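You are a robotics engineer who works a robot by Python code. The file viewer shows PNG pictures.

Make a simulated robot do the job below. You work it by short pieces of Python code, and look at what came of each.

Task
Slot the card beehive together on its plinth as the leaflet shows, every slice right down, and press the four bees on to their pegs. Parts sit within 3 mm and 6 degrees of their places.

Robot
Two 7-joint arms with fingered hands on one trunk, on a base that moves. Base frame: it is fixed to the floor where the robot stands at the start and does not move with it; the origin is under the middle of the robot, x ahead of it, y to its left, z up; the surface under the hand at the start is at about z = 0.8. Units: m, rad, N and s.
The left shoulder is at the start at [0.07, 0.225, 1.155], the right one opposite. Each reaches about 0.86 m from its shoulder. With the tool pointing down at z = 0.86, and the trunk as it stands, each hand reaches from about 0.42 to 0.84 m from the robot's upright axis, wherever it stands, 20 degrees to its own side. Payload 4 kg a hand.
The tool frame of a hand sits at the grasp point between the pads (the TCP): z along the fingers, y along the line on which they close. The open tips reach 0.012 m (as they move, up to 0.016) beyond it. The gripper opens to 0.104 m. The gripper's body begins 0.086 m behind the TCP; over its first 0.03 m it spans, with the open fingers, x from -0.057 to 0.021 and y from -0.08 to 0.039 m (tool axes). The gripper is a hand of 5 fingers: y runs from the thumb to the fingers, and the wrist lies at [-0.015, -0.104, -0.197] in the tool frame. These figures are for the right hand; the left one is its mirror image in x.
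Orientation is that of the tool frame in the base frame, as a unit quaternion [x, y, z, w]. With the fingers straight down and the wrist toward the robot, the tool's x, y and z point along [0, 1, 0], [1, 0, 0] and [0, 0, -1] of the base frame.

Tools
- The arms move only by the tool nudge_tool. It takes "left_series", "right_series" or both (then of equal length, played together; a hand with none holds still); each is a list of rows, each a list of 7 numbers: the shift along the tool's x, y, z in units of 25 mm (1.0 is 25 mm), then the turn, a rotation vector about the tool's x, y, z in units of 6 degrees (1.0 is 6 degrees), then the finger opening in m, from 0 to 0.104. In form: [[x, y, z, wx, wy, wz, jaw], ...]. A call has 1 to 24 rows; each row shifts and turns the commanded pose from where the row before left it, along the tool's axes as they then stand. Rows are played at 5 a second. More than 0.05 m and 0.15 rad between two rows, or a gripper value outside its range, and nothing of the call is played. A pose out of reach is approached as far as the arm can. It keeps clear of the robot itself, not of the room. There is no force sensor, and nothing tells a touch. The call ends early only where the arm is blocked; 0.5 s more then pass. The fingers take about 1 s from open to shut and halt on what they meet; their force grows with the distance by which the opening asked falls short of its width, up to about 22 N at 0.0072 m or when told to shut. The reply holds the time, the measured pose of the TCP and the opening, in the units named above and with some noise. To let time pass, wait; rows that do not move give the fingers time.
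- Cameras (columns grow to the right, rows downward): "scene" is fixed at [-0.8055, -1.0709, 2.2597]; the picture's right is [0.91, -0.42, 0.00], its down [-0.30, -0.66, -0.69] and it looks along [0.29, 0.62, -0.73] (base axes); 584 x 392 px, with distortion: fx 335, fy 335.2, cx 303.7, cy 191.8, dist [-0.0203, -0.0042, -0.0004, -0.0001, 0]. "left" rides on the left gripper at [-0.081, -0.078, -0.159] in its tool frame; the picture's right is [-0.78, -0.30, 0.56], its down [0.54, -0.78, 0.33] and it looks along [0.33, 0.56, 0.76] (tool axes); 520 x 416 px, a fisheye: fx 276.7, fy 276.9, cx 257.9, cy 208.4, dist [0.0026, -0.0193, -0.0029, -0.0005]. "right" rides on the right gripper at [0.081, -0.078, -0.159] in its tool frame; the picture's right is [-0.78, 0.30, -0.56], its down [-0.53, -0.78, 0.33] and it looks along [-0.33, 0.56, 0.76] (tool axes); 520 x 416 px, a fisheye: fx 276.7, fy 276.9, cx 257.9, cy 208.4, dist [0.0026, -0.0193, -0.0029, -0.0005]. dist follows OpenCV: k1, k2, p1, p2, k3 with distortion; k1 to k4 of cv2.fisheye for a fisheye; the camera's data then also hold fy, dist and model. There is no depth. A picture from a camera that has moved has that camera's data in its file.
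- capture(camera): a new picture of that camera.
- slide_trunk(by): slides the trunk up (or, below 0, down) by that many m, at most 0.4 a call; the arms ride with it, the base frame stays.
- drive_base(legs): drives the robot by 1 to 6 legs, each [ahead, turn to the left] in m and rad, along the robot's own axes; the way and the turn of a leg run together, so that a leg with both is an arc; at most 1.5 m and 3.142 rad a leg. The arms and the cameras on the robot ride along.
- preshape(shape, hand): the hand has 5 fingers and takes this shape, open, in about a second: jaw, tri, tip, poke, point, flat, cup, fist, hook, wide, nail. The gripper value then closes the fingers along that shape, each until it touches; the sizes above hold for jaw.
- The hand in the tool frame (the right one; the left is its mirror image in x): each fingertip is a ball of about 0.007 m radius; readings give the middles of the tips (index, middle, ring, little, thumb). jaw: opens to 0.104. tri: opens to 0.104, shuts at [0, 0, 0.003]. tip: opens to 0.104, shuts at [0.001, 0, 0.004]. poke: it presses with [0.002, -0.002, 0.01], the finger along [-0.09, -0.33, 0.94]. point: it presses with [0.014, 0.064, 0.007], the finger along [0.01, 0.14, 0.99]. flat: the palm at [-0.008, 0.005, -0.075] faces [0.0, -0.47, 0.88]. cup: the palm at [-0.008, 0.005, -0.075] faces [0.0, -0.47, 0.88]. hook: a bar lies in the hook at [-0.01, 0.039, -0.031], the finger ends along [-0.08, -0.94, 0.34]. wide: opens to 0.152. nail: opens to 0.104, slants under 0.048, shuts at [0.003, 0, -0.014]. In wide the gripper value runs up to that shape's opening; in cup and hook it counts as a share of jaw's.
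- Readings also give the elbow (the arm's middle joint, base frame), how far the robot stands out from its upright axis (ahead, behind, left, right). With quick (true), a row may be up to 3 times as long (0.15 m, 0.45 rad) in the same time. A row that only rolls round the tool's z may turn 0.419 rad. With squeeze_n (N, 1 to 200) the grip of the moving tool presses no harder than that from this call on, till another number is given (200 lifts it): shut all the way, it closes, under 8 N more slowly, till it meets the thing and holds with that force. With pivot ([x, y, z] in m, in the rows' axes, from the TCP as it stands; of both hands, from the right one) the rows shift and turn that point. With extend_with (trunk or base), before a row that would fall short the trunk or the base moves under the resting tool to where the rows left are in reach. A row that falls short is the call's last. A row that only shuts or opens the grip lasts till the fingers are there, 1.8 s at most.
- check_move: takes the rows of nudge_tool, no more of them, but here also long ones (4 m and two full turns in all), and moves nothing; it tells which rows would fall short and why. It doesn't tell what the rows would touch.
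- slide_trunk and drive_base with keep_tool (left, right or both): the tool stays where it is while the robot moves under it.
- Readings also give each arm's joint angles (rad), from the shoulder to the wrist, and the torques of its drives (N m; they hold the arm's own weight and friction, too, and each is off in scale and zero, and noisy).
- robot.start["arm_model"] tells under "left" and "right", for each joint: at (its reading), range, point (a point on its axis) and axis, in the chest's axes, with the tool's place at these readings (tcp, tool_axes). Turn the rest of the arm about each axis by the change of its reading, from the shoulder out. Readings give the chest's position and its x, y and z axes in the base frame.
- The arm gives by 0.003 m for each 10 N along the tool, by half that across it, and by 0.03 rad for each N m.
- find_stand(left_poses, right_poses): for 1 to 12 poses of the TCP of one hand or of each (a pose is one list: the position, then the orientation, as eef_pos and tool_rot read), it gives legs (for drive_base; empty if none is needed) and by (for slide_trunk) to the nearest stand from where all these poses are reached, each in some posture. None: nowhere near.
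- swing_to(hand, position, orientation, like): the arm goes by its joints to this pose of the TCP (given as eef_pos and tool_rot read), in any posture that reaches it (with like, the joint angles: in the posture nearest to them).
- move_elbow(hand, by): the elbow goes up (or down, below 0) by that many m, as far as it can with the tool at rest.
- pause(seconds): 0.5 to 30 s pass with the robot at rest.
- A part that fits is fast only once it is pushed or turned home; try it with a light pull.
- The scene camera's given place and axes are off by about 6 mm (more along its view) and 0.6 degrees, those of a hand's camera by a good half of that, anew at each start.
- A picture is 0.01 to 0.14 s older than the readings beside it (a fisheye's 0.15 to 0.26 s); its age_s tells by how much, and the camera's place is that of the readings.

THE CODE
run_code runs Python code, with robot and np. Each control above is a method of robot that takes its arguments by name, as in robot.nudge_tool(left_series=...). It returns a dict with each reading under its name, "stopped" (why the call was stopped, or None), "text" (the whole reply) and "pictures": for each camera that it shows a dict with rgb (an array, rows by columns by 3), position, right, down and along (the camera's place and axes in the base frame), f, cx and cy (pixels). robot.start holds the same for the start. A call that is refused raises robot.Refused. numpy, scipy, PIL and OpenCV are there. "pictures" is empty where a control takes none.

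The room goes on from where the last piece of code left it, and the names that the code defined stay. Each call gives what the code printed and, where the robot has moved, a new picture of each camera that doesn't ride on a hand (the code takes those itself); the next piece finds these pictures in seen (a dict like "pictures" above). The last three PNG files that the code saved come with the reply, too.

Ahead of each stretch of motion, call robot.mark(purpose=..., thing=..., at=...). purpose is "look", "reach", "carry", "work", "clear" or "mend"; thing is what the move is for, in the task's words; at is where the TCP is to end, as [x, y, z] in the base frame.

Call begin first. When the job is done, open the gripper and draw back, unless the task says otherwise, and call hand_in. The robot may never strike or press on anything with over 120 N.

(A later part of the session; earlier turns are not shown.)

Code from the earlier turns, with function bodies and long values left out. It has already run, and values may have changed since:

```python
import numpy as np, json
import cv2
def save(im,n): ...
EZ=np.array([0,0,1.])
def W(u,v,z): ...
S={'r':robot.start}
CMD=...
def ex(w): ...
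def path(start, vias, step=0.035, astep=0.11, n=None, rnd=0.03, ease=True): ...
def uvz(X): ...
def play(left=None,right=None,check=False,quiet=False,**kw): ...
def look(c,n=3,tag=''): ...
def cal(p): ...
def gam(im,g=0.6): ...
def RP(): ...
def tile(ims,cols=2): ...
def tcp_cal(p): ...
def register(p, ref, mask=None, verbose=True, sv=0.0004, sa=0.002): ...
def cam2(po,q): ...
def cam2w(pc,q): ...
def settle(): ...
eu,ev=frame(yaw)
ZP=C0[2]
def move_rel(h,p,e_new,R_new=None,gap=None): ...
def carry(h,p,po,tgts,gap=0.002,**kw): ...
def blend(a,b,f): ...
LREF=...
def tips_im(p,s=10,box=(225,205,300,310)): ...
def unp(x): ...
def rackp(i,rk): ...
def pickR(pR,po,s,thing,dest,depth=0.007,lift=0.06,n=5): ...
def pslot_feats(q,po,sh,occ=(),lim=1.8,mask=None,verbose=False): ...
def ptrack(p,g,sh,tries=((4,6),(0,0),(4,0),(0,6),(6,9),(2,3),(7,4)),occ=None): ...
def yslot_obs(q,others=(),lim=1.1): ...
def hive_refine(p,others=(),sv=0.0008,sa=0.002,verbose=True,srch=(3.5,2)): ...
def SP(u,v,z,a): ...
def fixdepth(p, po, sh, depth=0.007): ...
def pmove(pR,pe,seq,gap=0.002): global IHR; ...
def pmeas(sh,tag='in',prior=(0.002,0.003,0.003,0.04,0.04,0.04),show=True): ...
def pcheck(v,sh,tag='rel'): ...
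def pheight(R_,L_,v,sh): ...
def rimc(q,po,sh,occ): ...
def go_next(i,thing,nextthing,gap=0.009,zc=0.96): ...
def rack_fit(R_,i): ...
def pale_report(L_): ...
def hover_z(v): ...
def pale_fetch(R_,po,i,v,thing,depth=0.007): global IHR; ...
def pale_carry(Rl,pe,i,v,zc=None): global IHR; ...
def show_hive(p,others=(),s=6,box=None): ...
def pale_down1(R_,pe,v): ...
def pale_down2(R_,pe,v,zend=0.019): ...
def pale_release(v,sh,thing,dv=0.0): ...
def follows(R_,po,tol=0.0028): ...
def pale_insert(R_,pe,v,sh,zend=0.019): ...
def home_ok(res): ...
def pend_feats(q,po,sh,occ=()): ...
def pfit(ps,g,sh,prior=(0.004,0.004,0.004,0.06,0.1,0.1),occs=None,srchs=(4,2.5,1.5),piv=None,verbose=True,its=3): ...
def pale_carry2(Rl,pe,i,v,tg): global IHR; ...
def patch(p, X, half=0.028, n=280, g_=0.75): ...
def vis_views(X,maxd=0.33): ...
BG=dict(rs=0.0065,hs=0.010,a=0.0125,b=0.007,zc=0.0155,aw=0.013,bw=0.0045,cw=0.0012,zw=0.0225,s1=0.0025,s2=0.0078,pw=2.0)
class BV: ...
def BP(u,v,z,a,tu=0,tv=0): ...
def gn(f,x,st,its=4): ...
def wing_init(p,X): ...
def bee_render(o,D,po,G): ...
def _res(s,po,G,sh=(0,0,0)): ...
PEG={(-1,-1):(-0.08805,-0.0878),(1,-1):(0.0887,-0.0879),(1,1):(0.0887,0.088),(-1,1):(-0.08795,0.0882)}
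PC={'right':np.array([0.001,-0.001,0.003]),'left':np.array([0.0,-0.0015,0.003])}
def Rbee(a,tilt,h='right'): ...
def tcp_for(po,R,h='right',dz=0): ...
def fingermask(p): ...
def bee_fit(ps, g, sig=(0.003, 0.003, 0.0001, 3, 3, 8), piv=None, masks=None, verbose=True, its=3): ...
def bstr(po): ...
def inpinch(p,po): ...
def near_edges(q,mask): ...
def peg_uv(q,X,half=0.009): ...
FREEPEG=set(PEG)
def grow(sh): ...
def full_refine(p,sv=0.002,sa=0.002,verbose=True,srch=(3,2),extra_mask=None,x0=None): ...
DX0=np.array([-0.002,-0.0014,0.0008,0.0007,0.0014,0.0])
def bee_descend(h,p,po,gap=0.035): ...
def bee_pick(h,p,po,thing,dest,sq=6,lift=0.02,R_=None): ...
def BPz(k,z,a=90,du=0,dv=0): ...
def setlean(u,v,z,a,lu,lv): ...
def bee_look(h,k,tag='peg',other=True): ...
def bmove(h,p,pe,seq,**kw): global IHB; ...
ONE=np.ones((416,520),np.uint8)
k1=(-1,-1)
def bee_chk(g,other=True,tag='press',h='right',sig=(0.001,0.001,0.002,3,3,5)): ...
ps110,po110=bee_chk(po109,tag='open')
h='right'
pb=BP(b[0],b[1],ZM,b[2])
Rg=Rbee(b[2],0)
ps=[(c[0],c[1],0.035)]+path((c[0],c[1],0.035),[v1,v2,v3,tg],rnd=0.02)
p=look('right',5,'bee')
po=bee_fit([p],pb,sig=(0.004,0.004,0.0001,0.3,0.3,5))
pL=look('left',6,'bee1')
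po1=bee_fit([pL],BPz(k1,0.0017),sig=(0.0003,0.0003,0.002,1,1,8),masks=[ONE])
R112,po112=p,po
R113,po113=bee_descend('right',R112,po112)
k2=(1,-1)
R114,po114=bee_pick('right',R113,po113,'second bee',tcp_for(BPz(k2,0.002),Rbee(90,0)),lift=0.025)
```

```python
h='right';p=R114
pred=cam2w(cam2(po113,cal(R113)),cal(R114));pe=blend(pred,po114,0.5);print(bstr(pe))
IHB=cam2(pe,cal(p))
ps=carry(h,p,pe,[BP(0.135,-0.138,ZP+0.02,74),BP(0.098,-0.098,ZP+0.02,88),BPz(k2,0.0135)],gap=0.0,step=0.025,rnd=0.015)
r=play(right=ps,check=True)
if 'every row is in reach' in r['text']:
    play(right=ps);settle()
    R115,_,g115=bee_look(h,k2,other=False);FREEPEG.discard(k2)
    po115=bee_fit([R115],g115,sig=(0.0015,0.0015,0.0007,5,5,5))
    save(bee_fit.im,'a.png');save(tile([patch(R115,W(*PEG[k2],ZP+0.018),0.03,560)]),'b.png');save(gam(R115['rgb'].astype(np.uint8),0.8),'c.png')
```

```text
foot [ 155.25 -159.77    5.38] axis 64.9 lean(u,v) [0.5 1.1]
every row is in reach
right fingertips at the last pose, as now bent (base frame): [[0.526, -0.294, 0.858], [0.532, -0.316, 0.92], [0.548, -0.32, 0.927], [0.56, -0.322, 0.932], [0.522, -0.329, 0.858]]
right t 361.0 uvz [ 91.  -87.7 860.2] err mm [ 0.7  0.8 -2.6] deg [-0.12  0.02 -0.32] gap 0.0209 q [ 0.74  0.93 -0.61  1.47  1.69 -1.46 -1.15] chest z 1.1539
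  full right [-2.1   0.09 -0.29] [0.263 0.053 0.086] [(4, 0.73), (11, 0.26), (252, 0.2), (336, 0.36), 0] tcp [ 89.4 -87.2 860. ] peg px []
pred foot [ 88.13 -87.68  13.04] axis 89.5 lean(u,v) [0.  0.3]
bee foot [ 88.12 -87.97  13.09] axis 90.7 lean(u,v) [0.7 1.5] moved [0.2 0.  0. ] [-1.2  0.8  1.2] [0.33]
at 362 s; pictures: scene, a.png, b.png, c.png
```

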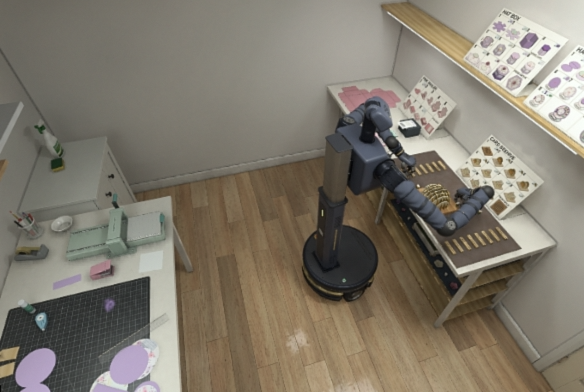

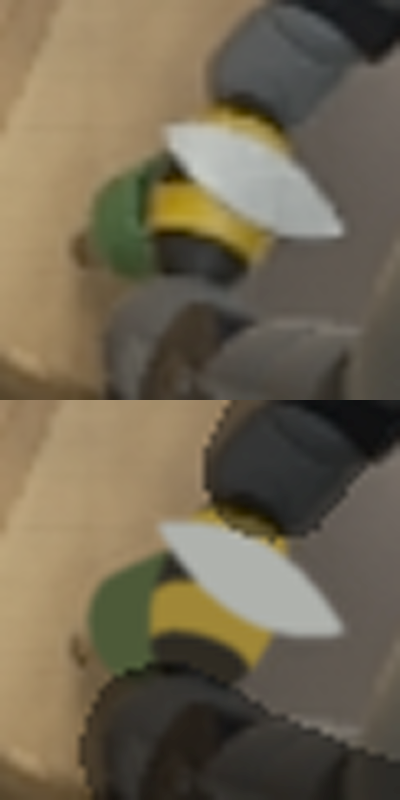

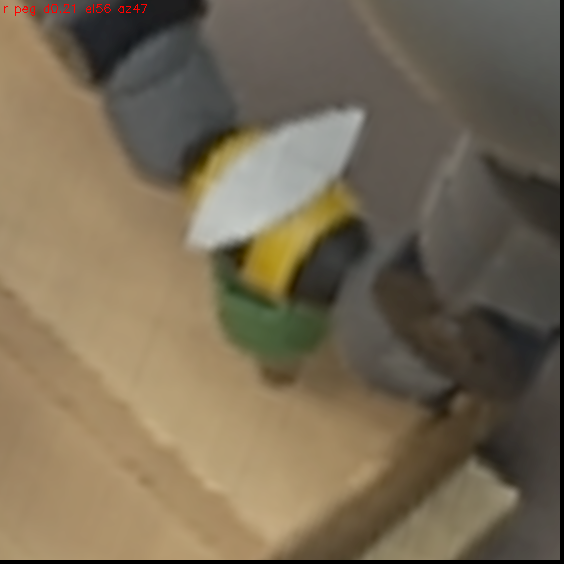

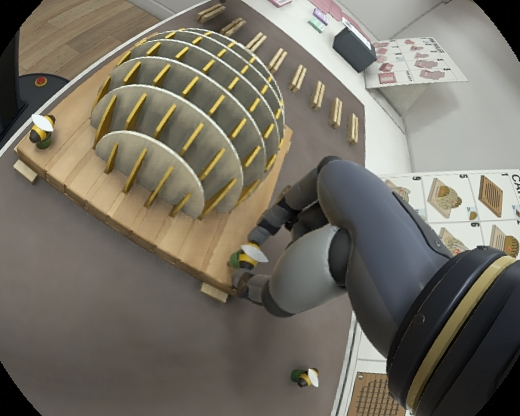

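```python
def overlay(p,X,circs,half=0.02,n=600):
    im=patch(p,X,half,n);q=cal(p);d=X-q['position'];D=np.linalg.norm(d);d/=D;r=np.cross(d,EZ);r/=np.linalg.norm(r);dn=np.cross(d,r)
    for c0,rad,col in circs:
        for t in np.linspace(0,2*np.pi,28,endpoint=False):
            Y=c0+rad*(np.cos(t)*eu+np.sin(t)*ev)-q['position'];Y=Y*D/(Y@d)
            cv2.circle(im,(int(round((Y@r+half)/(2*half)*n)),int(round((Y@dn+half)/(2*half)*n))),1,col,-1)
    return im
P2=W(*PEG[k2],ZP);P1=W(*PEG[k1],ZP)
a=overlay(R115,P2+0.012*EZ,[(P2,0.0025,(255,0,0)),(P2+0.013*EZ,0.007,(0,0,255))])
po1=bee_fit([R115,pL,ps110[0]],BPz(k1,0.0017),sig=(0.001,0.001,0.002,3,3,8),masks=[ONE,ONE,fingermask(ps110[0])])
po1b=bee_fit([R115],BPz(k1,0.0017),sig=(0.0001,0.0001,0.002,0.5,0.5,8),masks=[ONE])
b_=overlay(R115,P1+0.012*EZ,[(P1,0.007,(255,0,0))])
save(tile([a,b_]),'a.png')
```

```text
bee foot [-88.14 -88.28   1.92] axis 90.4 lean(u,v) [-0.3  0.3] moved [-0.2 -0.4  0.2] [-0.3 -0.3  0.4] [0.4, 0.22, 0.21]
bee foot [-88.01 -88.33   2.26] axis 90.2 lean(u,v) [-0.2  0.1] moved [-0.  -0.5  0.6] [-0.1 -0.2  0.2] [0.41]
at 362 s; pictures: a.png
```

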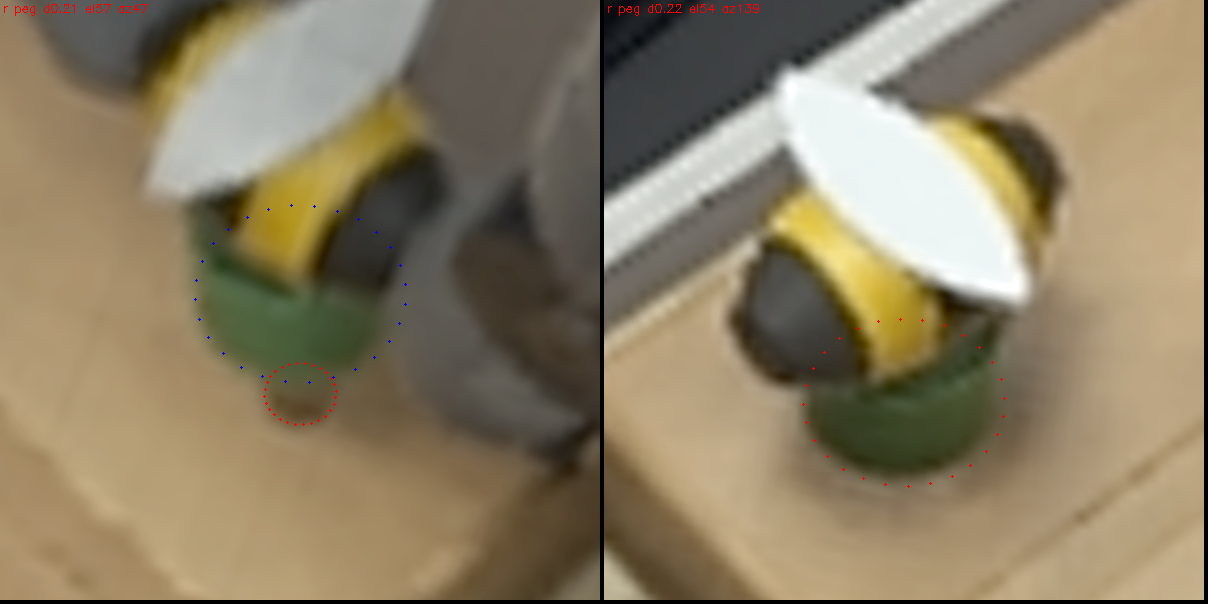

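```python
pe=blend(g115,po115,0.4)
bmove(h,R115,pe,[blend(pe,BPz(k2,0.0105),0.7),BPz(k2,0.0098),BPz(k2,0.0085),BPz(k2,0.007),BPz(k2,0.0055),BPz(k2,0.004)])
def chk(h,g=None,tag='peg',sig=(0.0005,0.0005,0.003,3,3,5),k=None):
    p=look(h,5,tag);full_refine(p,x0=DX0 if h=='right' else np.zeros(6));pr=cam2w(IHB,cal(p));print('pred',bstr(pr))
    if g is None: g=BPz(k,float(np.clip(uvz(pr[0])[2]-ZP,0.002,0.02)))
    po=bee_fit([p],g,sig=sig);ft=p['read'][h+'_fingertips'];print('in pinch',(inpinch(p,po)[0]*1e3).round(1),ft[0],ft[4],p['read'][h+'_finger_gap'],p['read'][h+'_joint torques'])
    P=W(*PEG[k],ZP);save(tile([overlay(p,P+0.014*EZ,[(P,0.007,(255,0,0))],half=0.025)]),'b.png');save(bee_fit.im,'a.png');return p,po
R116,po116=chk(h,k=k2,sig=(0.0002,0.0002,0.003,3,3,5))
```

```text
right t 363.2 uvz [ 92.5 -89.9 851. ] err mm [ 1.4 -1.1 -2.7] deg [-0.07  0.04 -0.27] gap 0.0209 q [ 0.72  0.92 -0.6   1.45  1.69 -1.45 -1.18] chest z 1.1539
[-0.0003, 0.0169, 0.0041] [-0.0003, -0.0182, 0.0033] [12.64, 7.38, 6.53, 2.34, 0.69, 0.47, 0.09]
  full right [-1.63 -0.34  0.56] [0.155 0.009 0.077] [(3, 0.95), (11, 0.24), (257, 0.18), (310, 0.31), 0] tcp [ 90.  -88.  850.9] peg px []
pred foot [ 88.88 -88.26   3.98] axis 90.2 lean(u,v) [0.1 0. ]
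bee foot [ 88.02 -88.01   3.67] axis 90.7 lean(u,v) [3.7 0.4] moved [ 0.4  0.  -0.3] [-0.4  3.7  0.7] [0.33]
in pinch [0.5 1.1 0.8] [-0.0003, 0.0169, 0.0041] [-0.0003, -0.0182, 0.0033] 0.0209 [12.64, 7.38, 6.53, 2.34, 0.69, 0.47, 0.09]
at 364 s; pictures: scene, b.png, a.png
```

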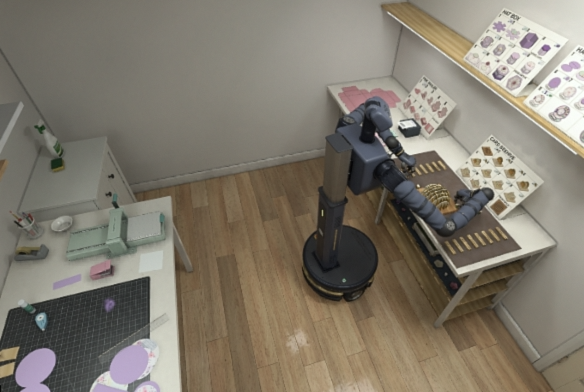

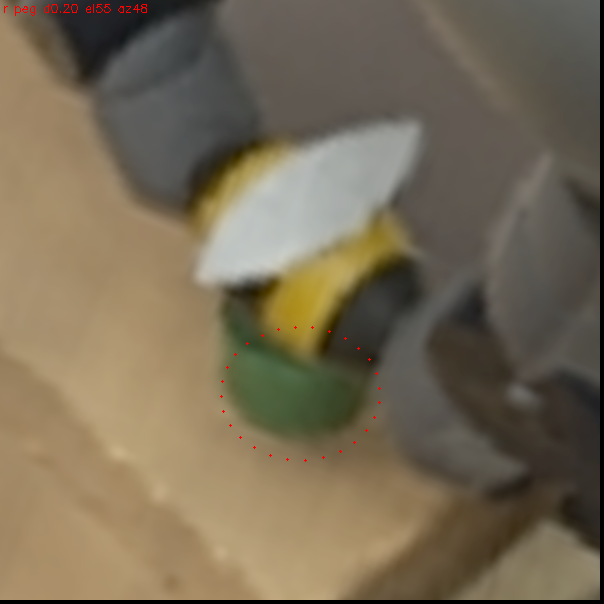

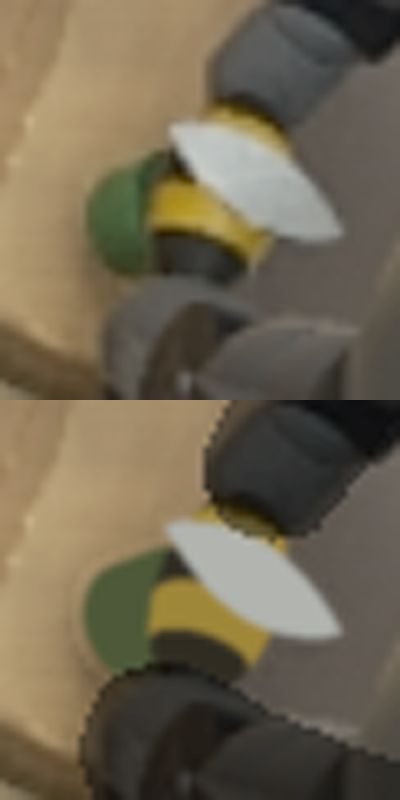

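```python
robot.mark(purpose='work',thing='second bee',at=tcp_for(BPz(k2,0.0),Rbee(90,0)).tolist())
c=CMD[h]
play(right=[(c[0]-d*EZ-0.0007*eu*min(1,d/0.001)+0.0002*ev,c[1],0.0) for d in (0.001,0.0022,0.0034,0.0046,0.0055)]);settle()
R117,po117=chk(h,k=k2,sig=(0.0002,0.0002,0.003,3,3,5))
```

```text
right t 365.1 uvz [ 89.5 -88.6 849.1] err mm [-0.7  0.3  0.9] deg [-0.08 -0.08 -0.38] gap 0.0209 q [ 0.71  0.92 -0.6   1.45  1.69 -1.44 -1.18] chest z 1.1553
  full right [-2.14  0.12  1.01] [ 0.124 -0.071  0.051] [(3, 0.97), (11, 0.25), (239, 0.19), (302, 0.33), 0] tcp [ 89.  -87.9 847.4] peg px []
pred foot [ 87.85 -88.23   0.52] axis 90.1 lean(u,v) [-0.  0.]
bee foot [ 88.33 -88.27   0.91] axis 89.9 lean(u,v) [0.3 1.4] moved [-0.3  0.  -1.1] [-1.4  0.3 -0.1] [0.28]
in pinch [-0.2  0.4  0.5] [-0.0003, 0.0169, 0.0041] [0.0003, -0.0169, 0.0025] 0.0209 [10.94, 7.18, 4.92, 1.96, 0.32, 0.51, -0.02]
at 366 s; pictures: scene, b.png, a.png
```

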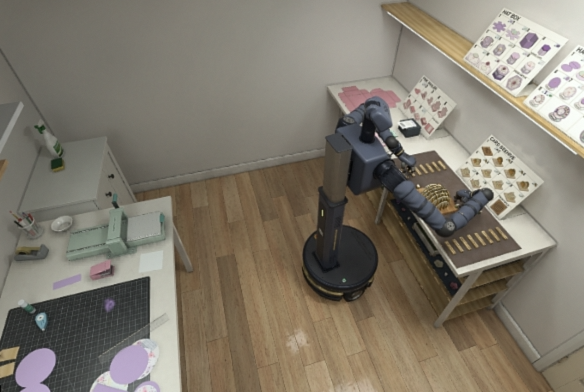

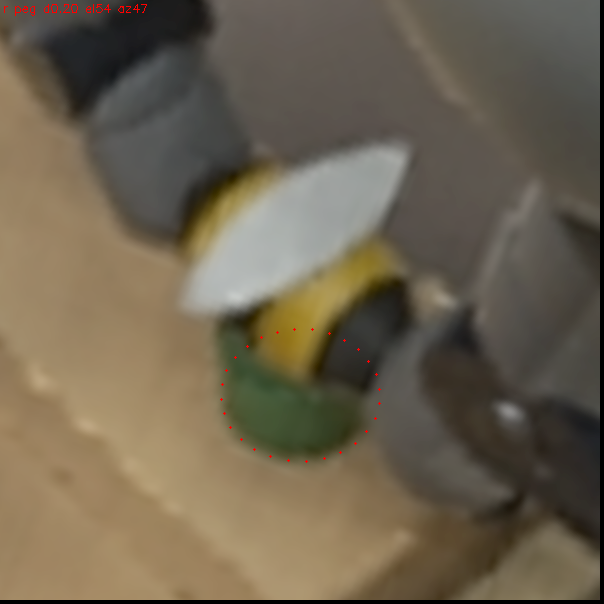

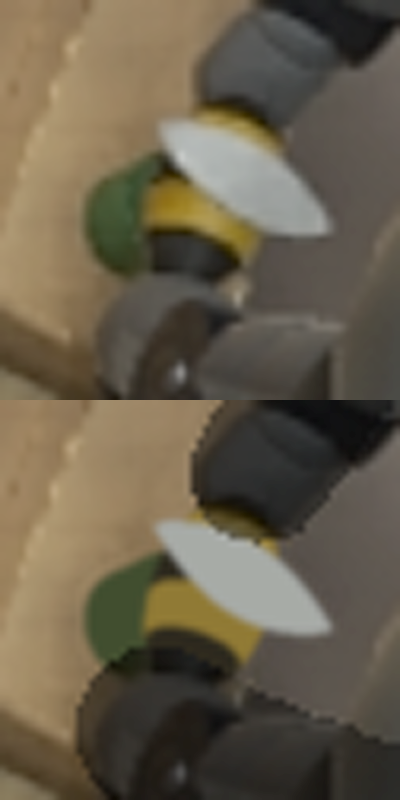

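```python
c=CMD[h]
play(right=[(c[0]-d*EZ,c[1],0.0) for d in (0.0012,0.0024,0.0032)]);settle()
R118,po118=chk(h,k=k2,sig=(0.0002,0.0002,0.003,3,3,5))
for p in (R115,R116,R117,R118):
    bee_fit([p],BPz(k1,0.0017),sig=(0.0001,0.0001,0.002,0.5,0.5,8),masks=[ONE])
```

```text
right t 366.5 uvz [ 90.9 -87.7 848.3] err mm [0.8 1.  3.3] deg [-0.08 -0.08 -0.38] gap 0.0213 q [ 0.71  0.92 -0.6   1.45  1.69 -1.44 -1.18] chest z 1.1553
  full right [-0.81 -1.05 -0.05] [0.116 0.035 0.052] [(3, 0.77), (11, 0.23), (237, 0.21), (298, 0.31), 0] tcp [ 89.1 -87.7 846.2] peg px []
pred foot [ 87.98 -87.93  -0.73] axis 90.1 lean(u,v) [-0.1  0. ]
bee foot [ 87.87 -88.16   1.07] axis 89.7 lean(u,v) [1.4 1.1] moved [-0.4  0.  -0.9] [-1.1  1.4 -0.3] [0.29]
in pinch [ 0.5  0.7 -1.3] [-0.0003, 0.0169, 0.0041] [-0.0007, -0.0179, 0.0032] 0.0213 [10.98, 6.28, 4.63, 2.1, 0.24, 0.48, -0.05]
bee foot [-88.01 -88.33   2.26] axis 90.2 lean(u,v) [-0.2  0.1] moved [-0.  -0.5  0.6] [-0.1 -0.2  0.2] [0.41]
bee foot [-88.49 -87.82   1.37] axis 90.5 lean(u,v) [-0.1 -0. ] moved [-0.5 -0.  -0.3] [-0.  -0.1  0.5] [0.42]
bee foot [-88.06 -88.27   2.08] axis 90.7 lean(u,v) [-0.2  0.1] moved [-0.1 -0.4  0.4] [-0.1 -0.2  0.7] [0.4]
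bee foot [-88.27 -88.11   1.86] axis 90.6 lean(u,v) [-0.2  0.1] moved [-0.3 -0.3  0.2] [-0.1 -0.2  0.6] [0.41]
at 367 s; pictures: scene, b.png, a.png
```

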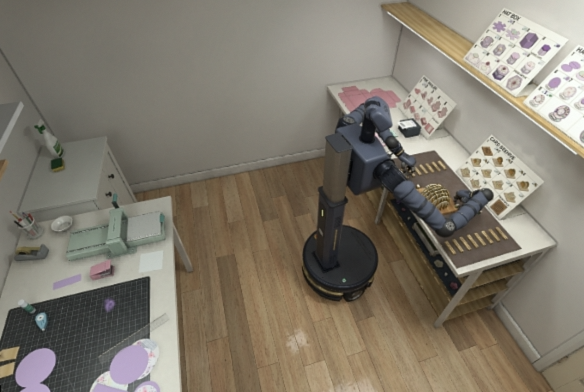

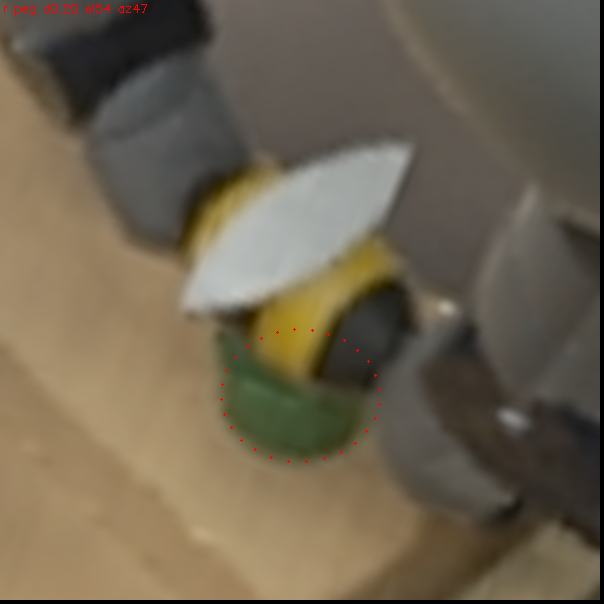

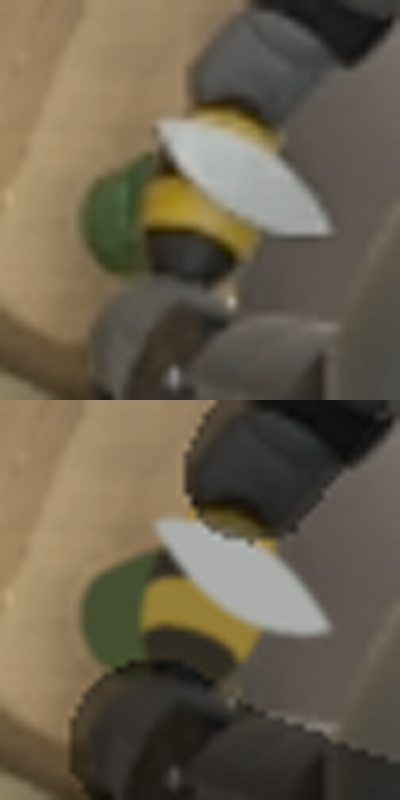

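```python
c=CMD[h]
play(right=[(c[0]+d*EZ,c[1],0.0) for d in (0.003,0.006,0.008,0.010,0.0115)],squeeze_n=3);settle()
R119,po119=chk(h,g=po118,k=k2,sig=(0.0002,0.0002,0.003,3,3,5))
```

```text
right t 368.5 uvz [ 92.4 -88.7 854.9] err mm [ 2.2 -0.2 -1.6] deg [-0.19  0.04 -0.27] gap 0.0001 q [ 0.72  0.92 -0.6   1.46  1.69 -1.45 -1.17] chest z 1.1548
  full right [-0.44 -0.24  1.03] [ 0.321 -0.032 -0.115] [(3, 1.2), (11, 0.22), (250, 0.2), (322, 0.33), 0] tcp [ 91.  -86.6 854.3] peg px []
pred foot [ 89.9  -86.88   7.39] axis 90.4 lean(u,v) [-0.  0.]
bee foot [ 91.96 -86.54   1.31] axis 76.1 lean(u,v) [-11.5  -5.2] moved [ 0.4 -0.2 -0.2] [  7.5 -12.4 -14.2] [1.0]
in pinch [1.2 0.7 6.8] [0.0016, 0.0037, 0.004] [-0.0007, -0.0077, 0.0035] 0.0001 [12.21, 7.07, 5.48, 2.36, 0.65, 0.12, 0.15]
at 369 s; pictures: scene, b.png, a.png
```

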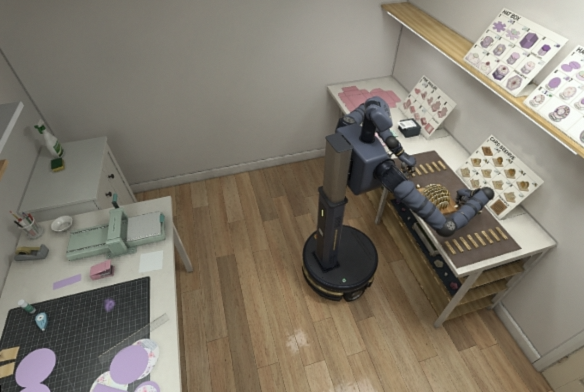

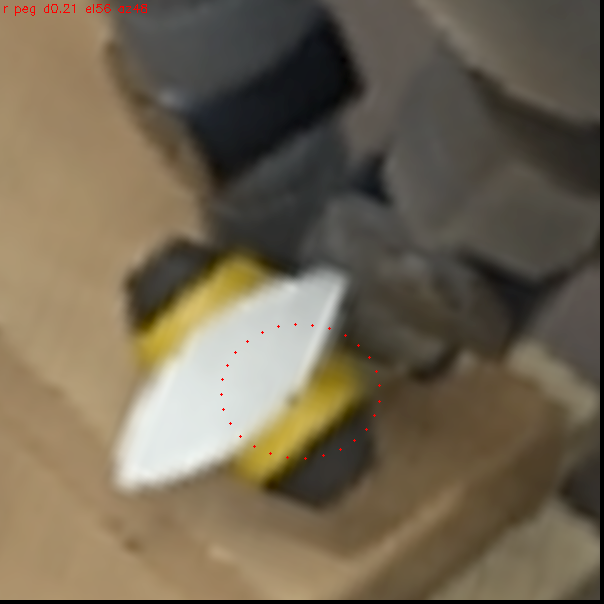

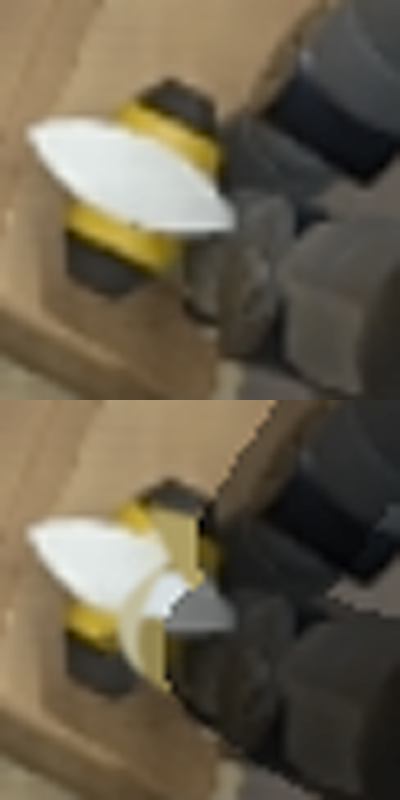

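```python
p=look('right',8,'tilt');full_refine(p,x0=DX0)
res=[]
for lu,lv,z in((-40,-10,0.006),(-50,-15,0.007),(-30,-20,0.005),(-60,-10,0.008)):
    zax=np.array([np.tan(np.radians(lu)),np.tan(np.radians(lv)),1.0]);zax/=np.linalg.norm(zax);zax=RP()@zax
    Rr=ex(np.cross(EZ,zax)/np.linalg.norm(np.cross(EZ,zax))*np.arccos(zax[2]))@BPz(k2,0,a=85)[1]
    g=(W(*PEG[k2],ZP+z),Rr)
    for it in range(2): g=bee_fit([p],g,sig=(0.004,0.004,0.003,15,15,15),masks=[ONE],verbose=it==1)
    res.append((g,bee_fit.im.copy()));print((g[1].T@RP()).round(2).tolist(),'centre',(uvz(g[0]+g[1][:,2]*BG['zc'])*1e3).round(1))
save(np.hstack([r[1] for r in res]),'a.png')
e,R=tcp_cal(p);ft=np.array(p['read']['right_fingertips']);print([(uvz(e+R@f)*1e3).round(1) for f in ft[[0,4]]])
save(tile([overlay(p,P2+0.014*EZ,[(P2,0.0025,(255,0,0)),(P2+0.008*EZ,0.0025,(0,0,255))],half=0.025,n=800)]),'b.png')
R120=p
```

```text
full right [-0.44 -0.24  1.02] [ 0.318 -0.03  -0.117] [(3, 1.22), (11, 0.22), (248, 0.2), (322, 0.33), 0] tcp [ 91.  -86.6 854.3] peg px []
bee foot [ 97.15 -74.39  -6.9 ] axis 99.0 lean(u,v) [-36.9 -26.7] moved [ 2.3  1.4 -4.3] [12.9 -6.1 -2.6] [1.05]
[[-0.13, 0.85, 0.51], [-0.75, 0.25, -0.61], [-0.64, -0.47, 0.61]] centre [ 86.6 -82.  829.4]
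bee foot [ 87.53 -87.21   7.02] axis 94.1 lean(u,v) [-32.2 -19.5] moved [-0.2 -1.1  1.6] [-1.9 -4.2 -3.4] [0.4]
[[-0.07, 0.93, 0.37], [-0.82, 0.16, -0.54], [-0.56, -0.34, 0.75]] centre [ 78.3 -92.8 845.7]
bee foot [ 86.7  -89.34   8.27] axis 92.2 lean(u,v) [-31.8 -16.3] moved [-0.  -0.1  0.1] [-0.3  0.4  0. ] [0.39]
[[-0.04, 0.95, 0.32], [-0.83, 0.15, -0.54], [-0.56, -0.29, 0.78]] centre [ 77.6 -94.  847.4]
bee foot [ 91.85 -76.42 -11.43] axis 102.4 lean(u,v) [-31.  -21.8] moved [ 4.2  2.9 -7.4] [8.5 8.6 5.6] [1.15]
[[-0.2, 0.92, 0.32], [-0.82, 0.02, -0.58], [-0.54, -0.38, 0.75]] centre [ 83.  -82.6 827.2]
[array([ 89.5, -82.8, 850.4]), array([ 91.8, -94.2, 850.5])]
at 369 s; pictures: a.png, b.png
```

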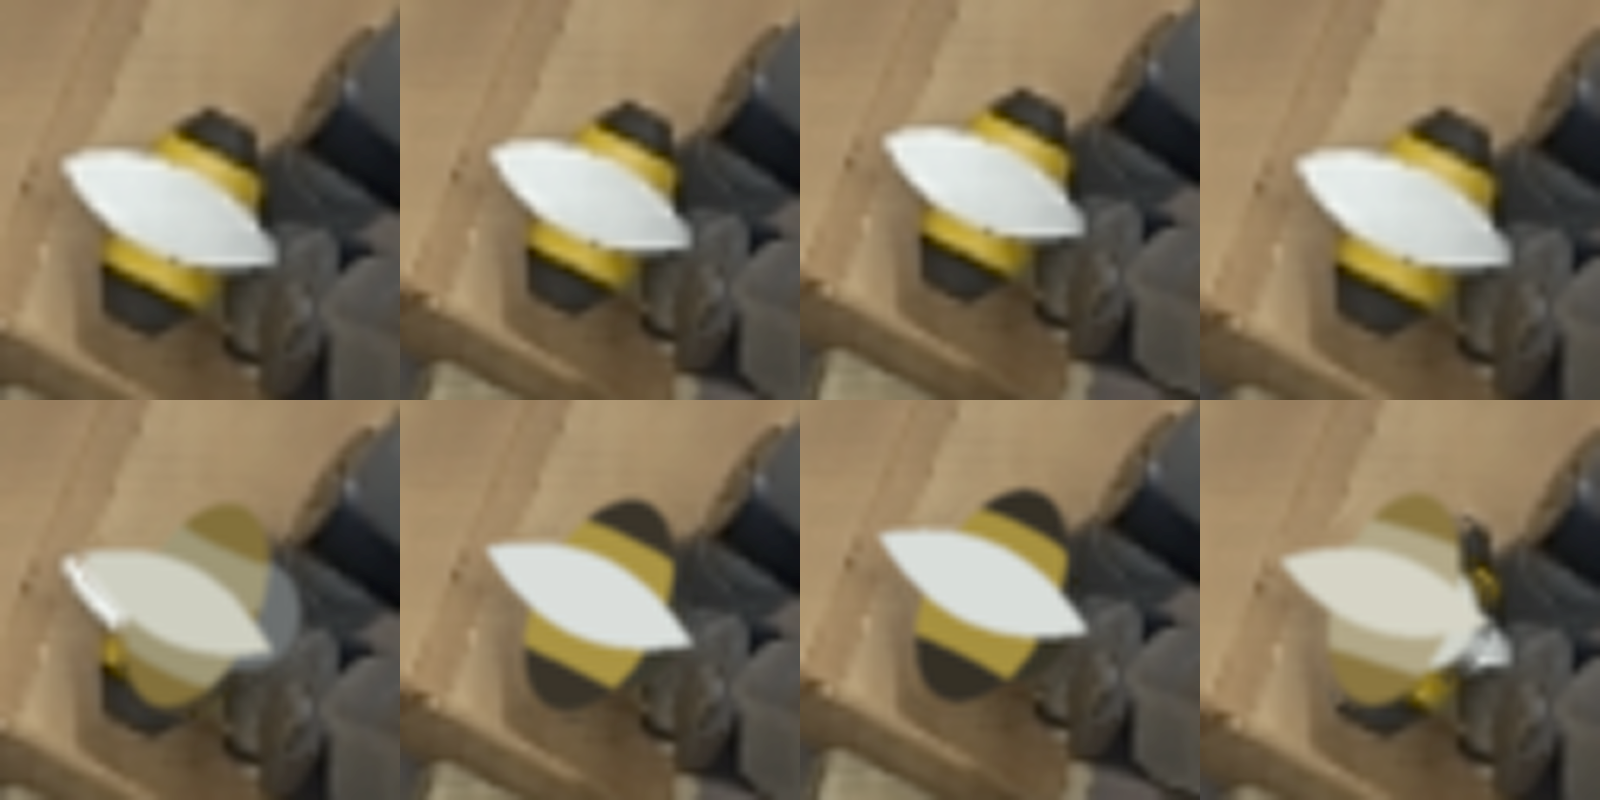

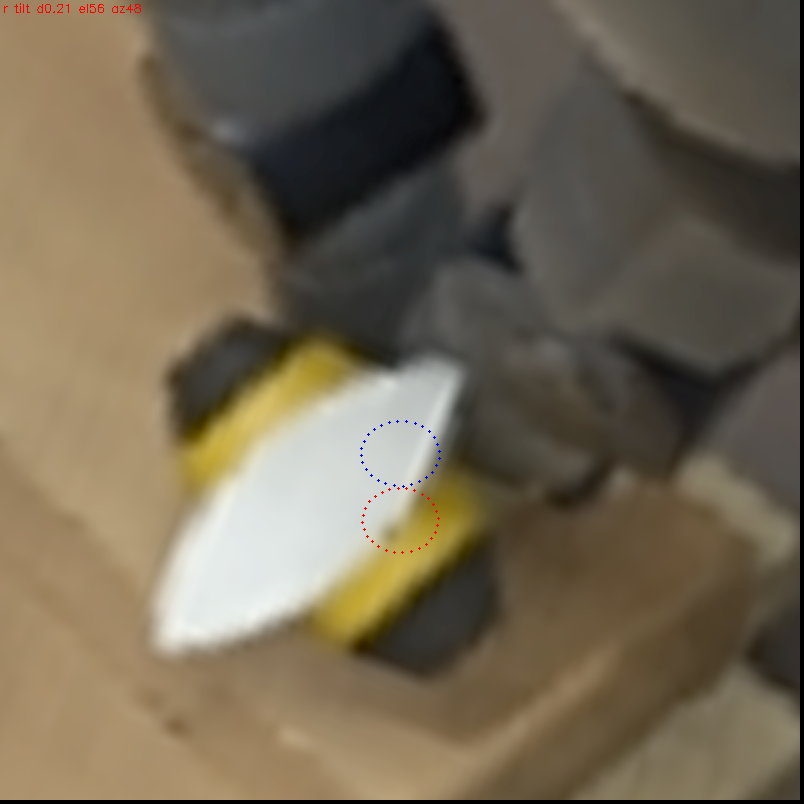

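```python
g120=blend(res[1][0],res[2][0],0.5)
robot.mark(purpose='mend',thing='second bee',at=(g120[0]+g120[1][:,2]*BG['zc']).tolist())
c=CMD[h];d=0.95*eu+0.2*ev+0.2*EZ
play(right=[(c[0]+s*d,c[1],0.0) for s in (0.0015,0.0035,0.005)]);settle()
p=look('right',6,'tilt');full_refine(p,x0=DX0)
g=g120
for it in range(2): g=bee_fit([p],g,sig=(0.003,0.003,0.002,10,10,10),masks=[ONE])
save(bee_fit.im,'a.png');save(tile([overlay(p,P2+0.014*EZ,[(P2,0.0025,(255,0,0)),(P2+0.008*EZ,0.0025,(0,0,255))],half=0.025,n=700)]),'b.png')
R121,g121=p,g
```

```text
right t 370.1 uvz [ 95.6 -86.6 856.9] err mm [ 0.7  1.  -0.6] deg [-0.08  0.04 -0.26] gap 0.0001 q [ 0.74  0.92 -0.6   1.44  1.69 -1.46 -1.18] chest z 1.1548
  full right [-0.65 -1.16  3.  ] [ 0.245 -0.019 -0.095] [(2, 1.36), (12, 0.26), (250, 0.19), (324, 0.34), 0] tcp [ 94.6 -85.6 855.1] peg px []
bee foot [ 90.07 -77.21   3.93] axis 105.1 lean(u,v) [-28.3 -37. ] moved [ 4.   5.6 -6.8] [20.8 -1.1  9.3] [1.16]
bee foot [ 88.56 -70.63   3.47] axis 120.9 lean(u,v) [-18.8 -48.9] moved [ 1.2  3.2 -3.3] [14.2  1.7 11.5] [1.04]
at 371 s; pictures: scene, a.png, b.png
```

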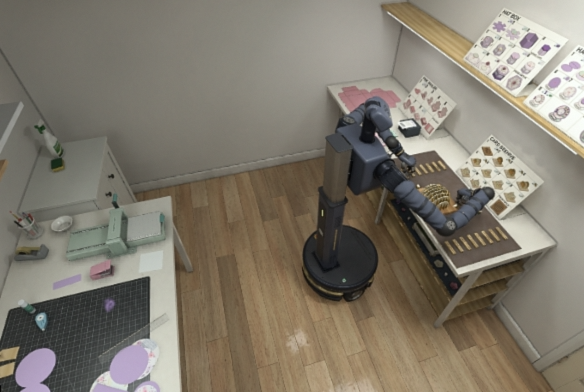

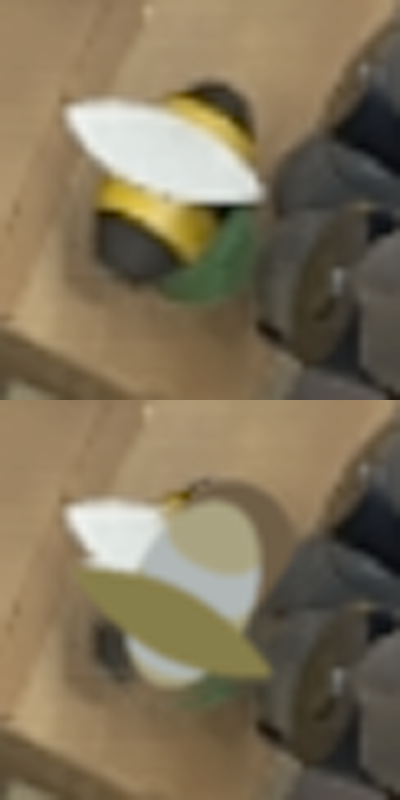

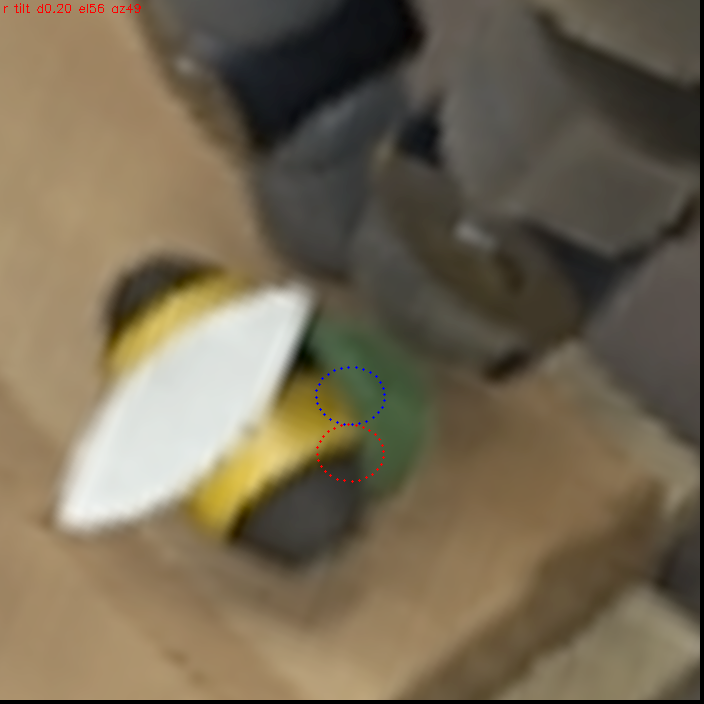

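```python
def leanpose(k,z,lu,lv,a=90,du=0,dv=0):
    zax=np.array([np.sin(np.radians(lu)),np.sin(np.radians(lv)),0.0]);zax[2]=np.sqrt(1-zax@zax);zax=RP()@zax
    ax=np.cross(EZ,zax);return (W(PEG[k][0]+du,PEG[k][1]+dv,ZP+z),ex(ax/np.linalg.norm(ax)*np.arccos(zax[2]))@BPz(k,0,a=a)[1])
res=[];p=R121
for lu,lv,z in((-42,-3,0.006),(-48,0,0.007),(-38,-6,0.005),(-45,-5,0.008)):
    g=leanpose(k2,z,lu,lv,90)
    for it in range(2): g=bee_fit([p],g,sig=(0.003,0.003,0.002,10,10,10),masks=[ONE],verbose=it==1)
    res.append((g,bee_fit.im.copy()));print((g[1].T@RP()).round(2).tolist(),'centre',(uvz(g[0]+g[1][:,2]*BG['zc'])*1e3).round(1))
save(np.hstack([r[1] for r in res]),'a.png')
print(robot.start['arm_model']['right'])
```

```text
bee foot [ 87.33 -88.87   8.  ] axis 83.5 lean(u,v) [-37.8  -2.3] moved [-0.3 -0.5  0.8] [-0.3 -0.2 -0.4] [0.36]
[[0.11, 0.98, 0.15], [-0.74, 0.18, -0.64], [-0.66, -0.04, 0.75]] centre [ 76.5 -89.5 846.6]
bee foot [ 87.24 -89.21   8.45] axis 83.2 lean(u,v) [-38.  -2.] moved [-0.2 -0.4  0.7] [-0.4 -0.1 -0.5] [0.36]
[[0.12, 0.98, 0.15], [-0.74, 0.19, -0.65], [-0.66, -0.03, 0.75]] centre [ 76.4 -89.8 847.1]
bee foot [ 88.12 -87.24   5.13] axis 84.1 lean(u,v) [-37.2  -2.9] moved [-0.  -0.1  0.1] [-0.1  0.  -0.1] [0.37]
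[[0.1, 0.98, 0.15], [-0.75, 0.18, -0.63], [-0.65, -0.05, 0.76]] centre [ 77.5 -88.1 843.9]
bee foot [ 87.22 -89.26   8.56] axis 83.2 lean(u,v) [-38.   -1.9] moved [-0.2 -0.4  0.7] [-0.2 -0.4 -0.5] [0.36]
[[0.12, 0.98, 0.15], [-0.74, 0.19, -0.65], [-0.66, -0.03, 0.75]] centre [ 76.3 -89.8 847.1]
{'at': [-0.14207, 1.09415, 0.90967, 2.42618, 1.39539, -1.85808, 0.46862], 'range': [[-1.15192, 2.96706], [-0.40143, 2.56563], [-2.56563, 2.56563], [0.03491, 2.51327], [-2.86234, 2.86234], [-2.00713, 2.00713], [-3.00197, 3.00197]], 'point': [[0.0698, -0.1547, 0.0001], [0.0698, -0.2247, 0.0001], [0.0634, -0.3127, -0.0448], [0.0625, -0.5252, -0.1375], [0.1232, -0.4994, -0.0608], [0.2313, -0.408, 0.0954], [0.2644, -0.408, 0.0515]], 'axis': [[0.0, -1.0, 0.0002], [-0.9899, 0.0, 0.1415], [-0.0649, -0.8887, -0.454], [-0.7042, -0.2815, 0.6518], [0.5127, 0.4333, 0.7412], [0.3607, -0.8921, 0.2721], [0.6019, -0.0002, -0.7986]], 'slides': [False, False, False, False, False, False, False], 'tcp': [0.3358, -0.3931, -0.1018], 'tool_axes': [[0.0, 1.0, -0.0002], [1.0, 0.0, 0.0001], [0.0001, -0.0002, -1.0]]}
at 371 s; pictures: a.png
```

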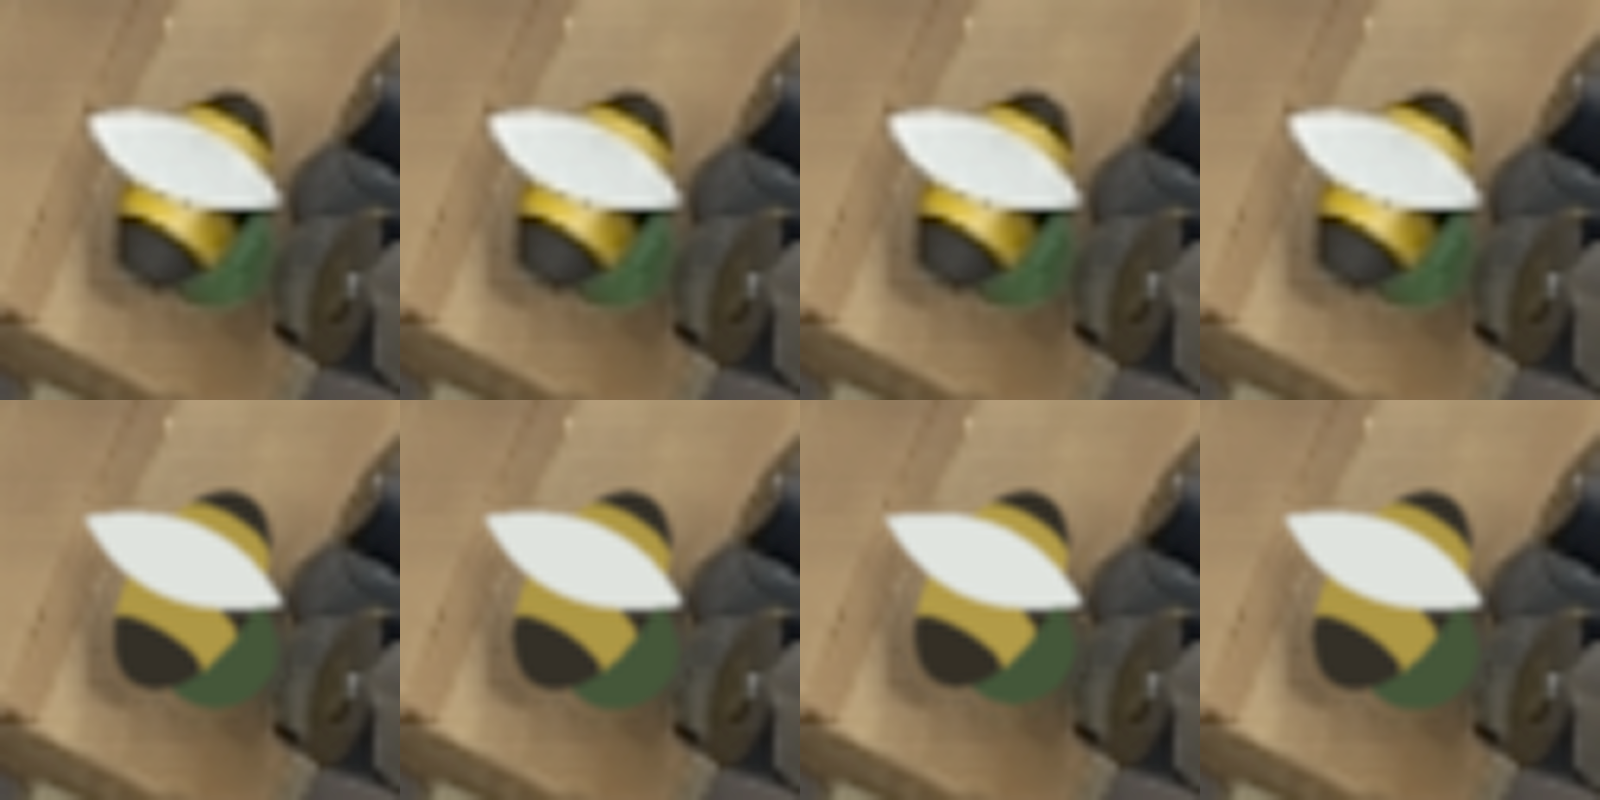

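```python
gB=blend(res[2][0],res[0][0],0.3);cB=gB[0]+gB[1][:,2]*BG['zc'];print(bstr(gB),uvz(cB)*1e3)
def Rfor(y,tilt):
    y=y/np.linalg.norm(y);z=-EZ-y*(-EZ@y);z/=np.linalg.norm(z);return np.stack([np.cross(y,z),y,z],1)@ex([0,np.radians(-tilt),0])
def dome_clear(e,R,gap,h='right'):
    sx=1 if h=='right' else -1;ix=np.array([0,gap/2+0.007,0.004]);th=np.array([0,-gap/2-0.007,0.003])
    P=[(ix,.007),(ix+[.002*sx,.009,-.012],.008),(ix+[.004*sx,.02,-.035],.009),(ix+[.005*sx,.025,-.07],.012),(th,.007),(th+[0,-.009,-.02],.009),(th+[0,-.02,-.05],.016),(np.array([-.009*sx,-.003,-.057]),.008),(np.array([-.036*sx,-.006,-.066]),.008),(np.array([-.012*sx,.03,-.045]),.01),(np.array([-.04*sx,.025,-.06]),.01)]
    o=[]
    for x,r in P:
        q=uvz(e+R@x)-[0,0,ZP];o.append((np.linalg.norm(q*[1,1,84/88])-0.084-r)*1e3)
    return np.round(o,0)
Rg=Rfor(gB[1][:,0],4);eg=cB-Rg@PC['right'];print(RP().T@Rg,dome_clear(eg,Rg,0.036))
p=R121;t1=move_rel(h,p,eg,Rg,0.036)
up_=BPz(k2,0.0058);dR=up_[1]@gB[1].T
seq=[t1]
for f in (0.25,0.5,0.75,1):
    tg_=blend(gB,up_,f);d_=tg_[1]@gB[1].T;seq.append(move_rel(h,p,tg_[0]+d_@(eg-gB[0]),d_@Rg,0.02))
print(RP().T@seq[-1][1])
play(right=path(CMD[h],seq[:1],n=3)+seq[1:],check=True)
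```

```text
foot [ 87.88 -87.73   5.99] axis 83.9 lean(u,v) [-37.4  -2.7] [ 77.18942041 -88.49831139 844.72474166]
[[-0.99083229  0.10472175  0.08535056]
 [ 0.11617549  0.98292966  0.14266234]
 [-0.06895375  0.15127009 -0.98608455]] [14. 10. 13. 29. 45. 54. 66. 57. 82. 36. 68.]
[[-8.09402071e-01 -1.54942557e-03 -5.87252831e-01]
 [-7.55260088e-04  9.99998439e-01 -1.59746199e-03]
 [ 5.87254389e-01 -8.49460414e-04 -8.09401977e-01]]
every row is in reach
right fingertips at the last pose, as now bent (base frame): [[0.522, -0.307, 0.849], [0.562, -0.32, 0.889], [0.58, -0.325, 0.886], [0.591, -0.328, 0.883], [0.523, -0.317, 0.848]]
at 371 s; pictures: scene
```

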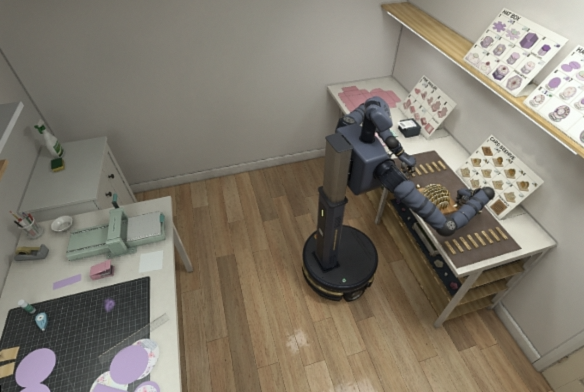

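```python
Rg=Rfor(gB[1][:,0],6);eg=cB-Rg@PC['right']+0.001*eu;t1=move_rel(h,R121,eg,Rg,0.036)
c=CMD[h]
play(right=[(c[0],c[1],0.037)]+path((c[0],c[1],0.037),[t1],n=5),squeeze_n=6);settle()
p=look('right',6,'tilt');full_refine(p,x0=DX0)
g=gB
for it in range(2): g=bee_fit([p,R121],g,sig=(0.003,0.003,0.002,5,5,5),masks=[fingermask(p),ONE])
d,dw=inpinch(p,g);print('in pinch',(d*1e3).round(1),(dw@RP()*1e3).round(1),'axis in tool',(tcp_cal(p)[1].T@g[1][:,0]).round(3),S['r']['right_fingertips'][0],S['r']['right_fingertips'][4])
save(bee_fit.im,'a.png');save(tips_im(p,9,(210,200,300,315)),'b.png');save(gam(p['rgb'].astype(np.uint8),0.8),'c.png')
R122,g122=p,g
```

```text
right t 373.0 uvz [ 80.8 -89.6 849.9] err mm [ 1.6  0.4 -0.5] deg [-0.1  -0.   -0.16] gap 0.0359 q [ 0.5   1.03 -0.47  1.61  1.77 -1.21 -1.18] chest z 1.1548
  full right [-2.01  0.91  1.37] [ 0.333 -0.109 -0.075] [(6, 0.91), (9, 0.28), (210, 0.25), (219, 0.32), 0] tcp [ 79.1 -87.7 848.2] peg px []
bee foot [ 87.52 -88.61   7.11] axis 83.0 lean(u,v) [-37.6  -1.8] moved [-0.4 -0.6  1.1] [-0.4 -0.3 -0.9] [0.3, 0.37]
bee foot [ 87.53 -88.64   7.2 ] axis 83.0 lean(u,v) [-37.7  -1.8] moved [-0.  -0.   0.1] [ 0.  -0.1 -0.1] [0.3, 0.36]
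in pinch [ 1.7 -1.3 -1.6] [-2.  -1.3  1.2] axis in tool [-0.016  1.     0.008] [-0.0001, 0.0254, 0.0037] [-0.0002, -0.0259, 0.0033]
at 373 s; pictures: scene, a.png, b.png, c.png
```

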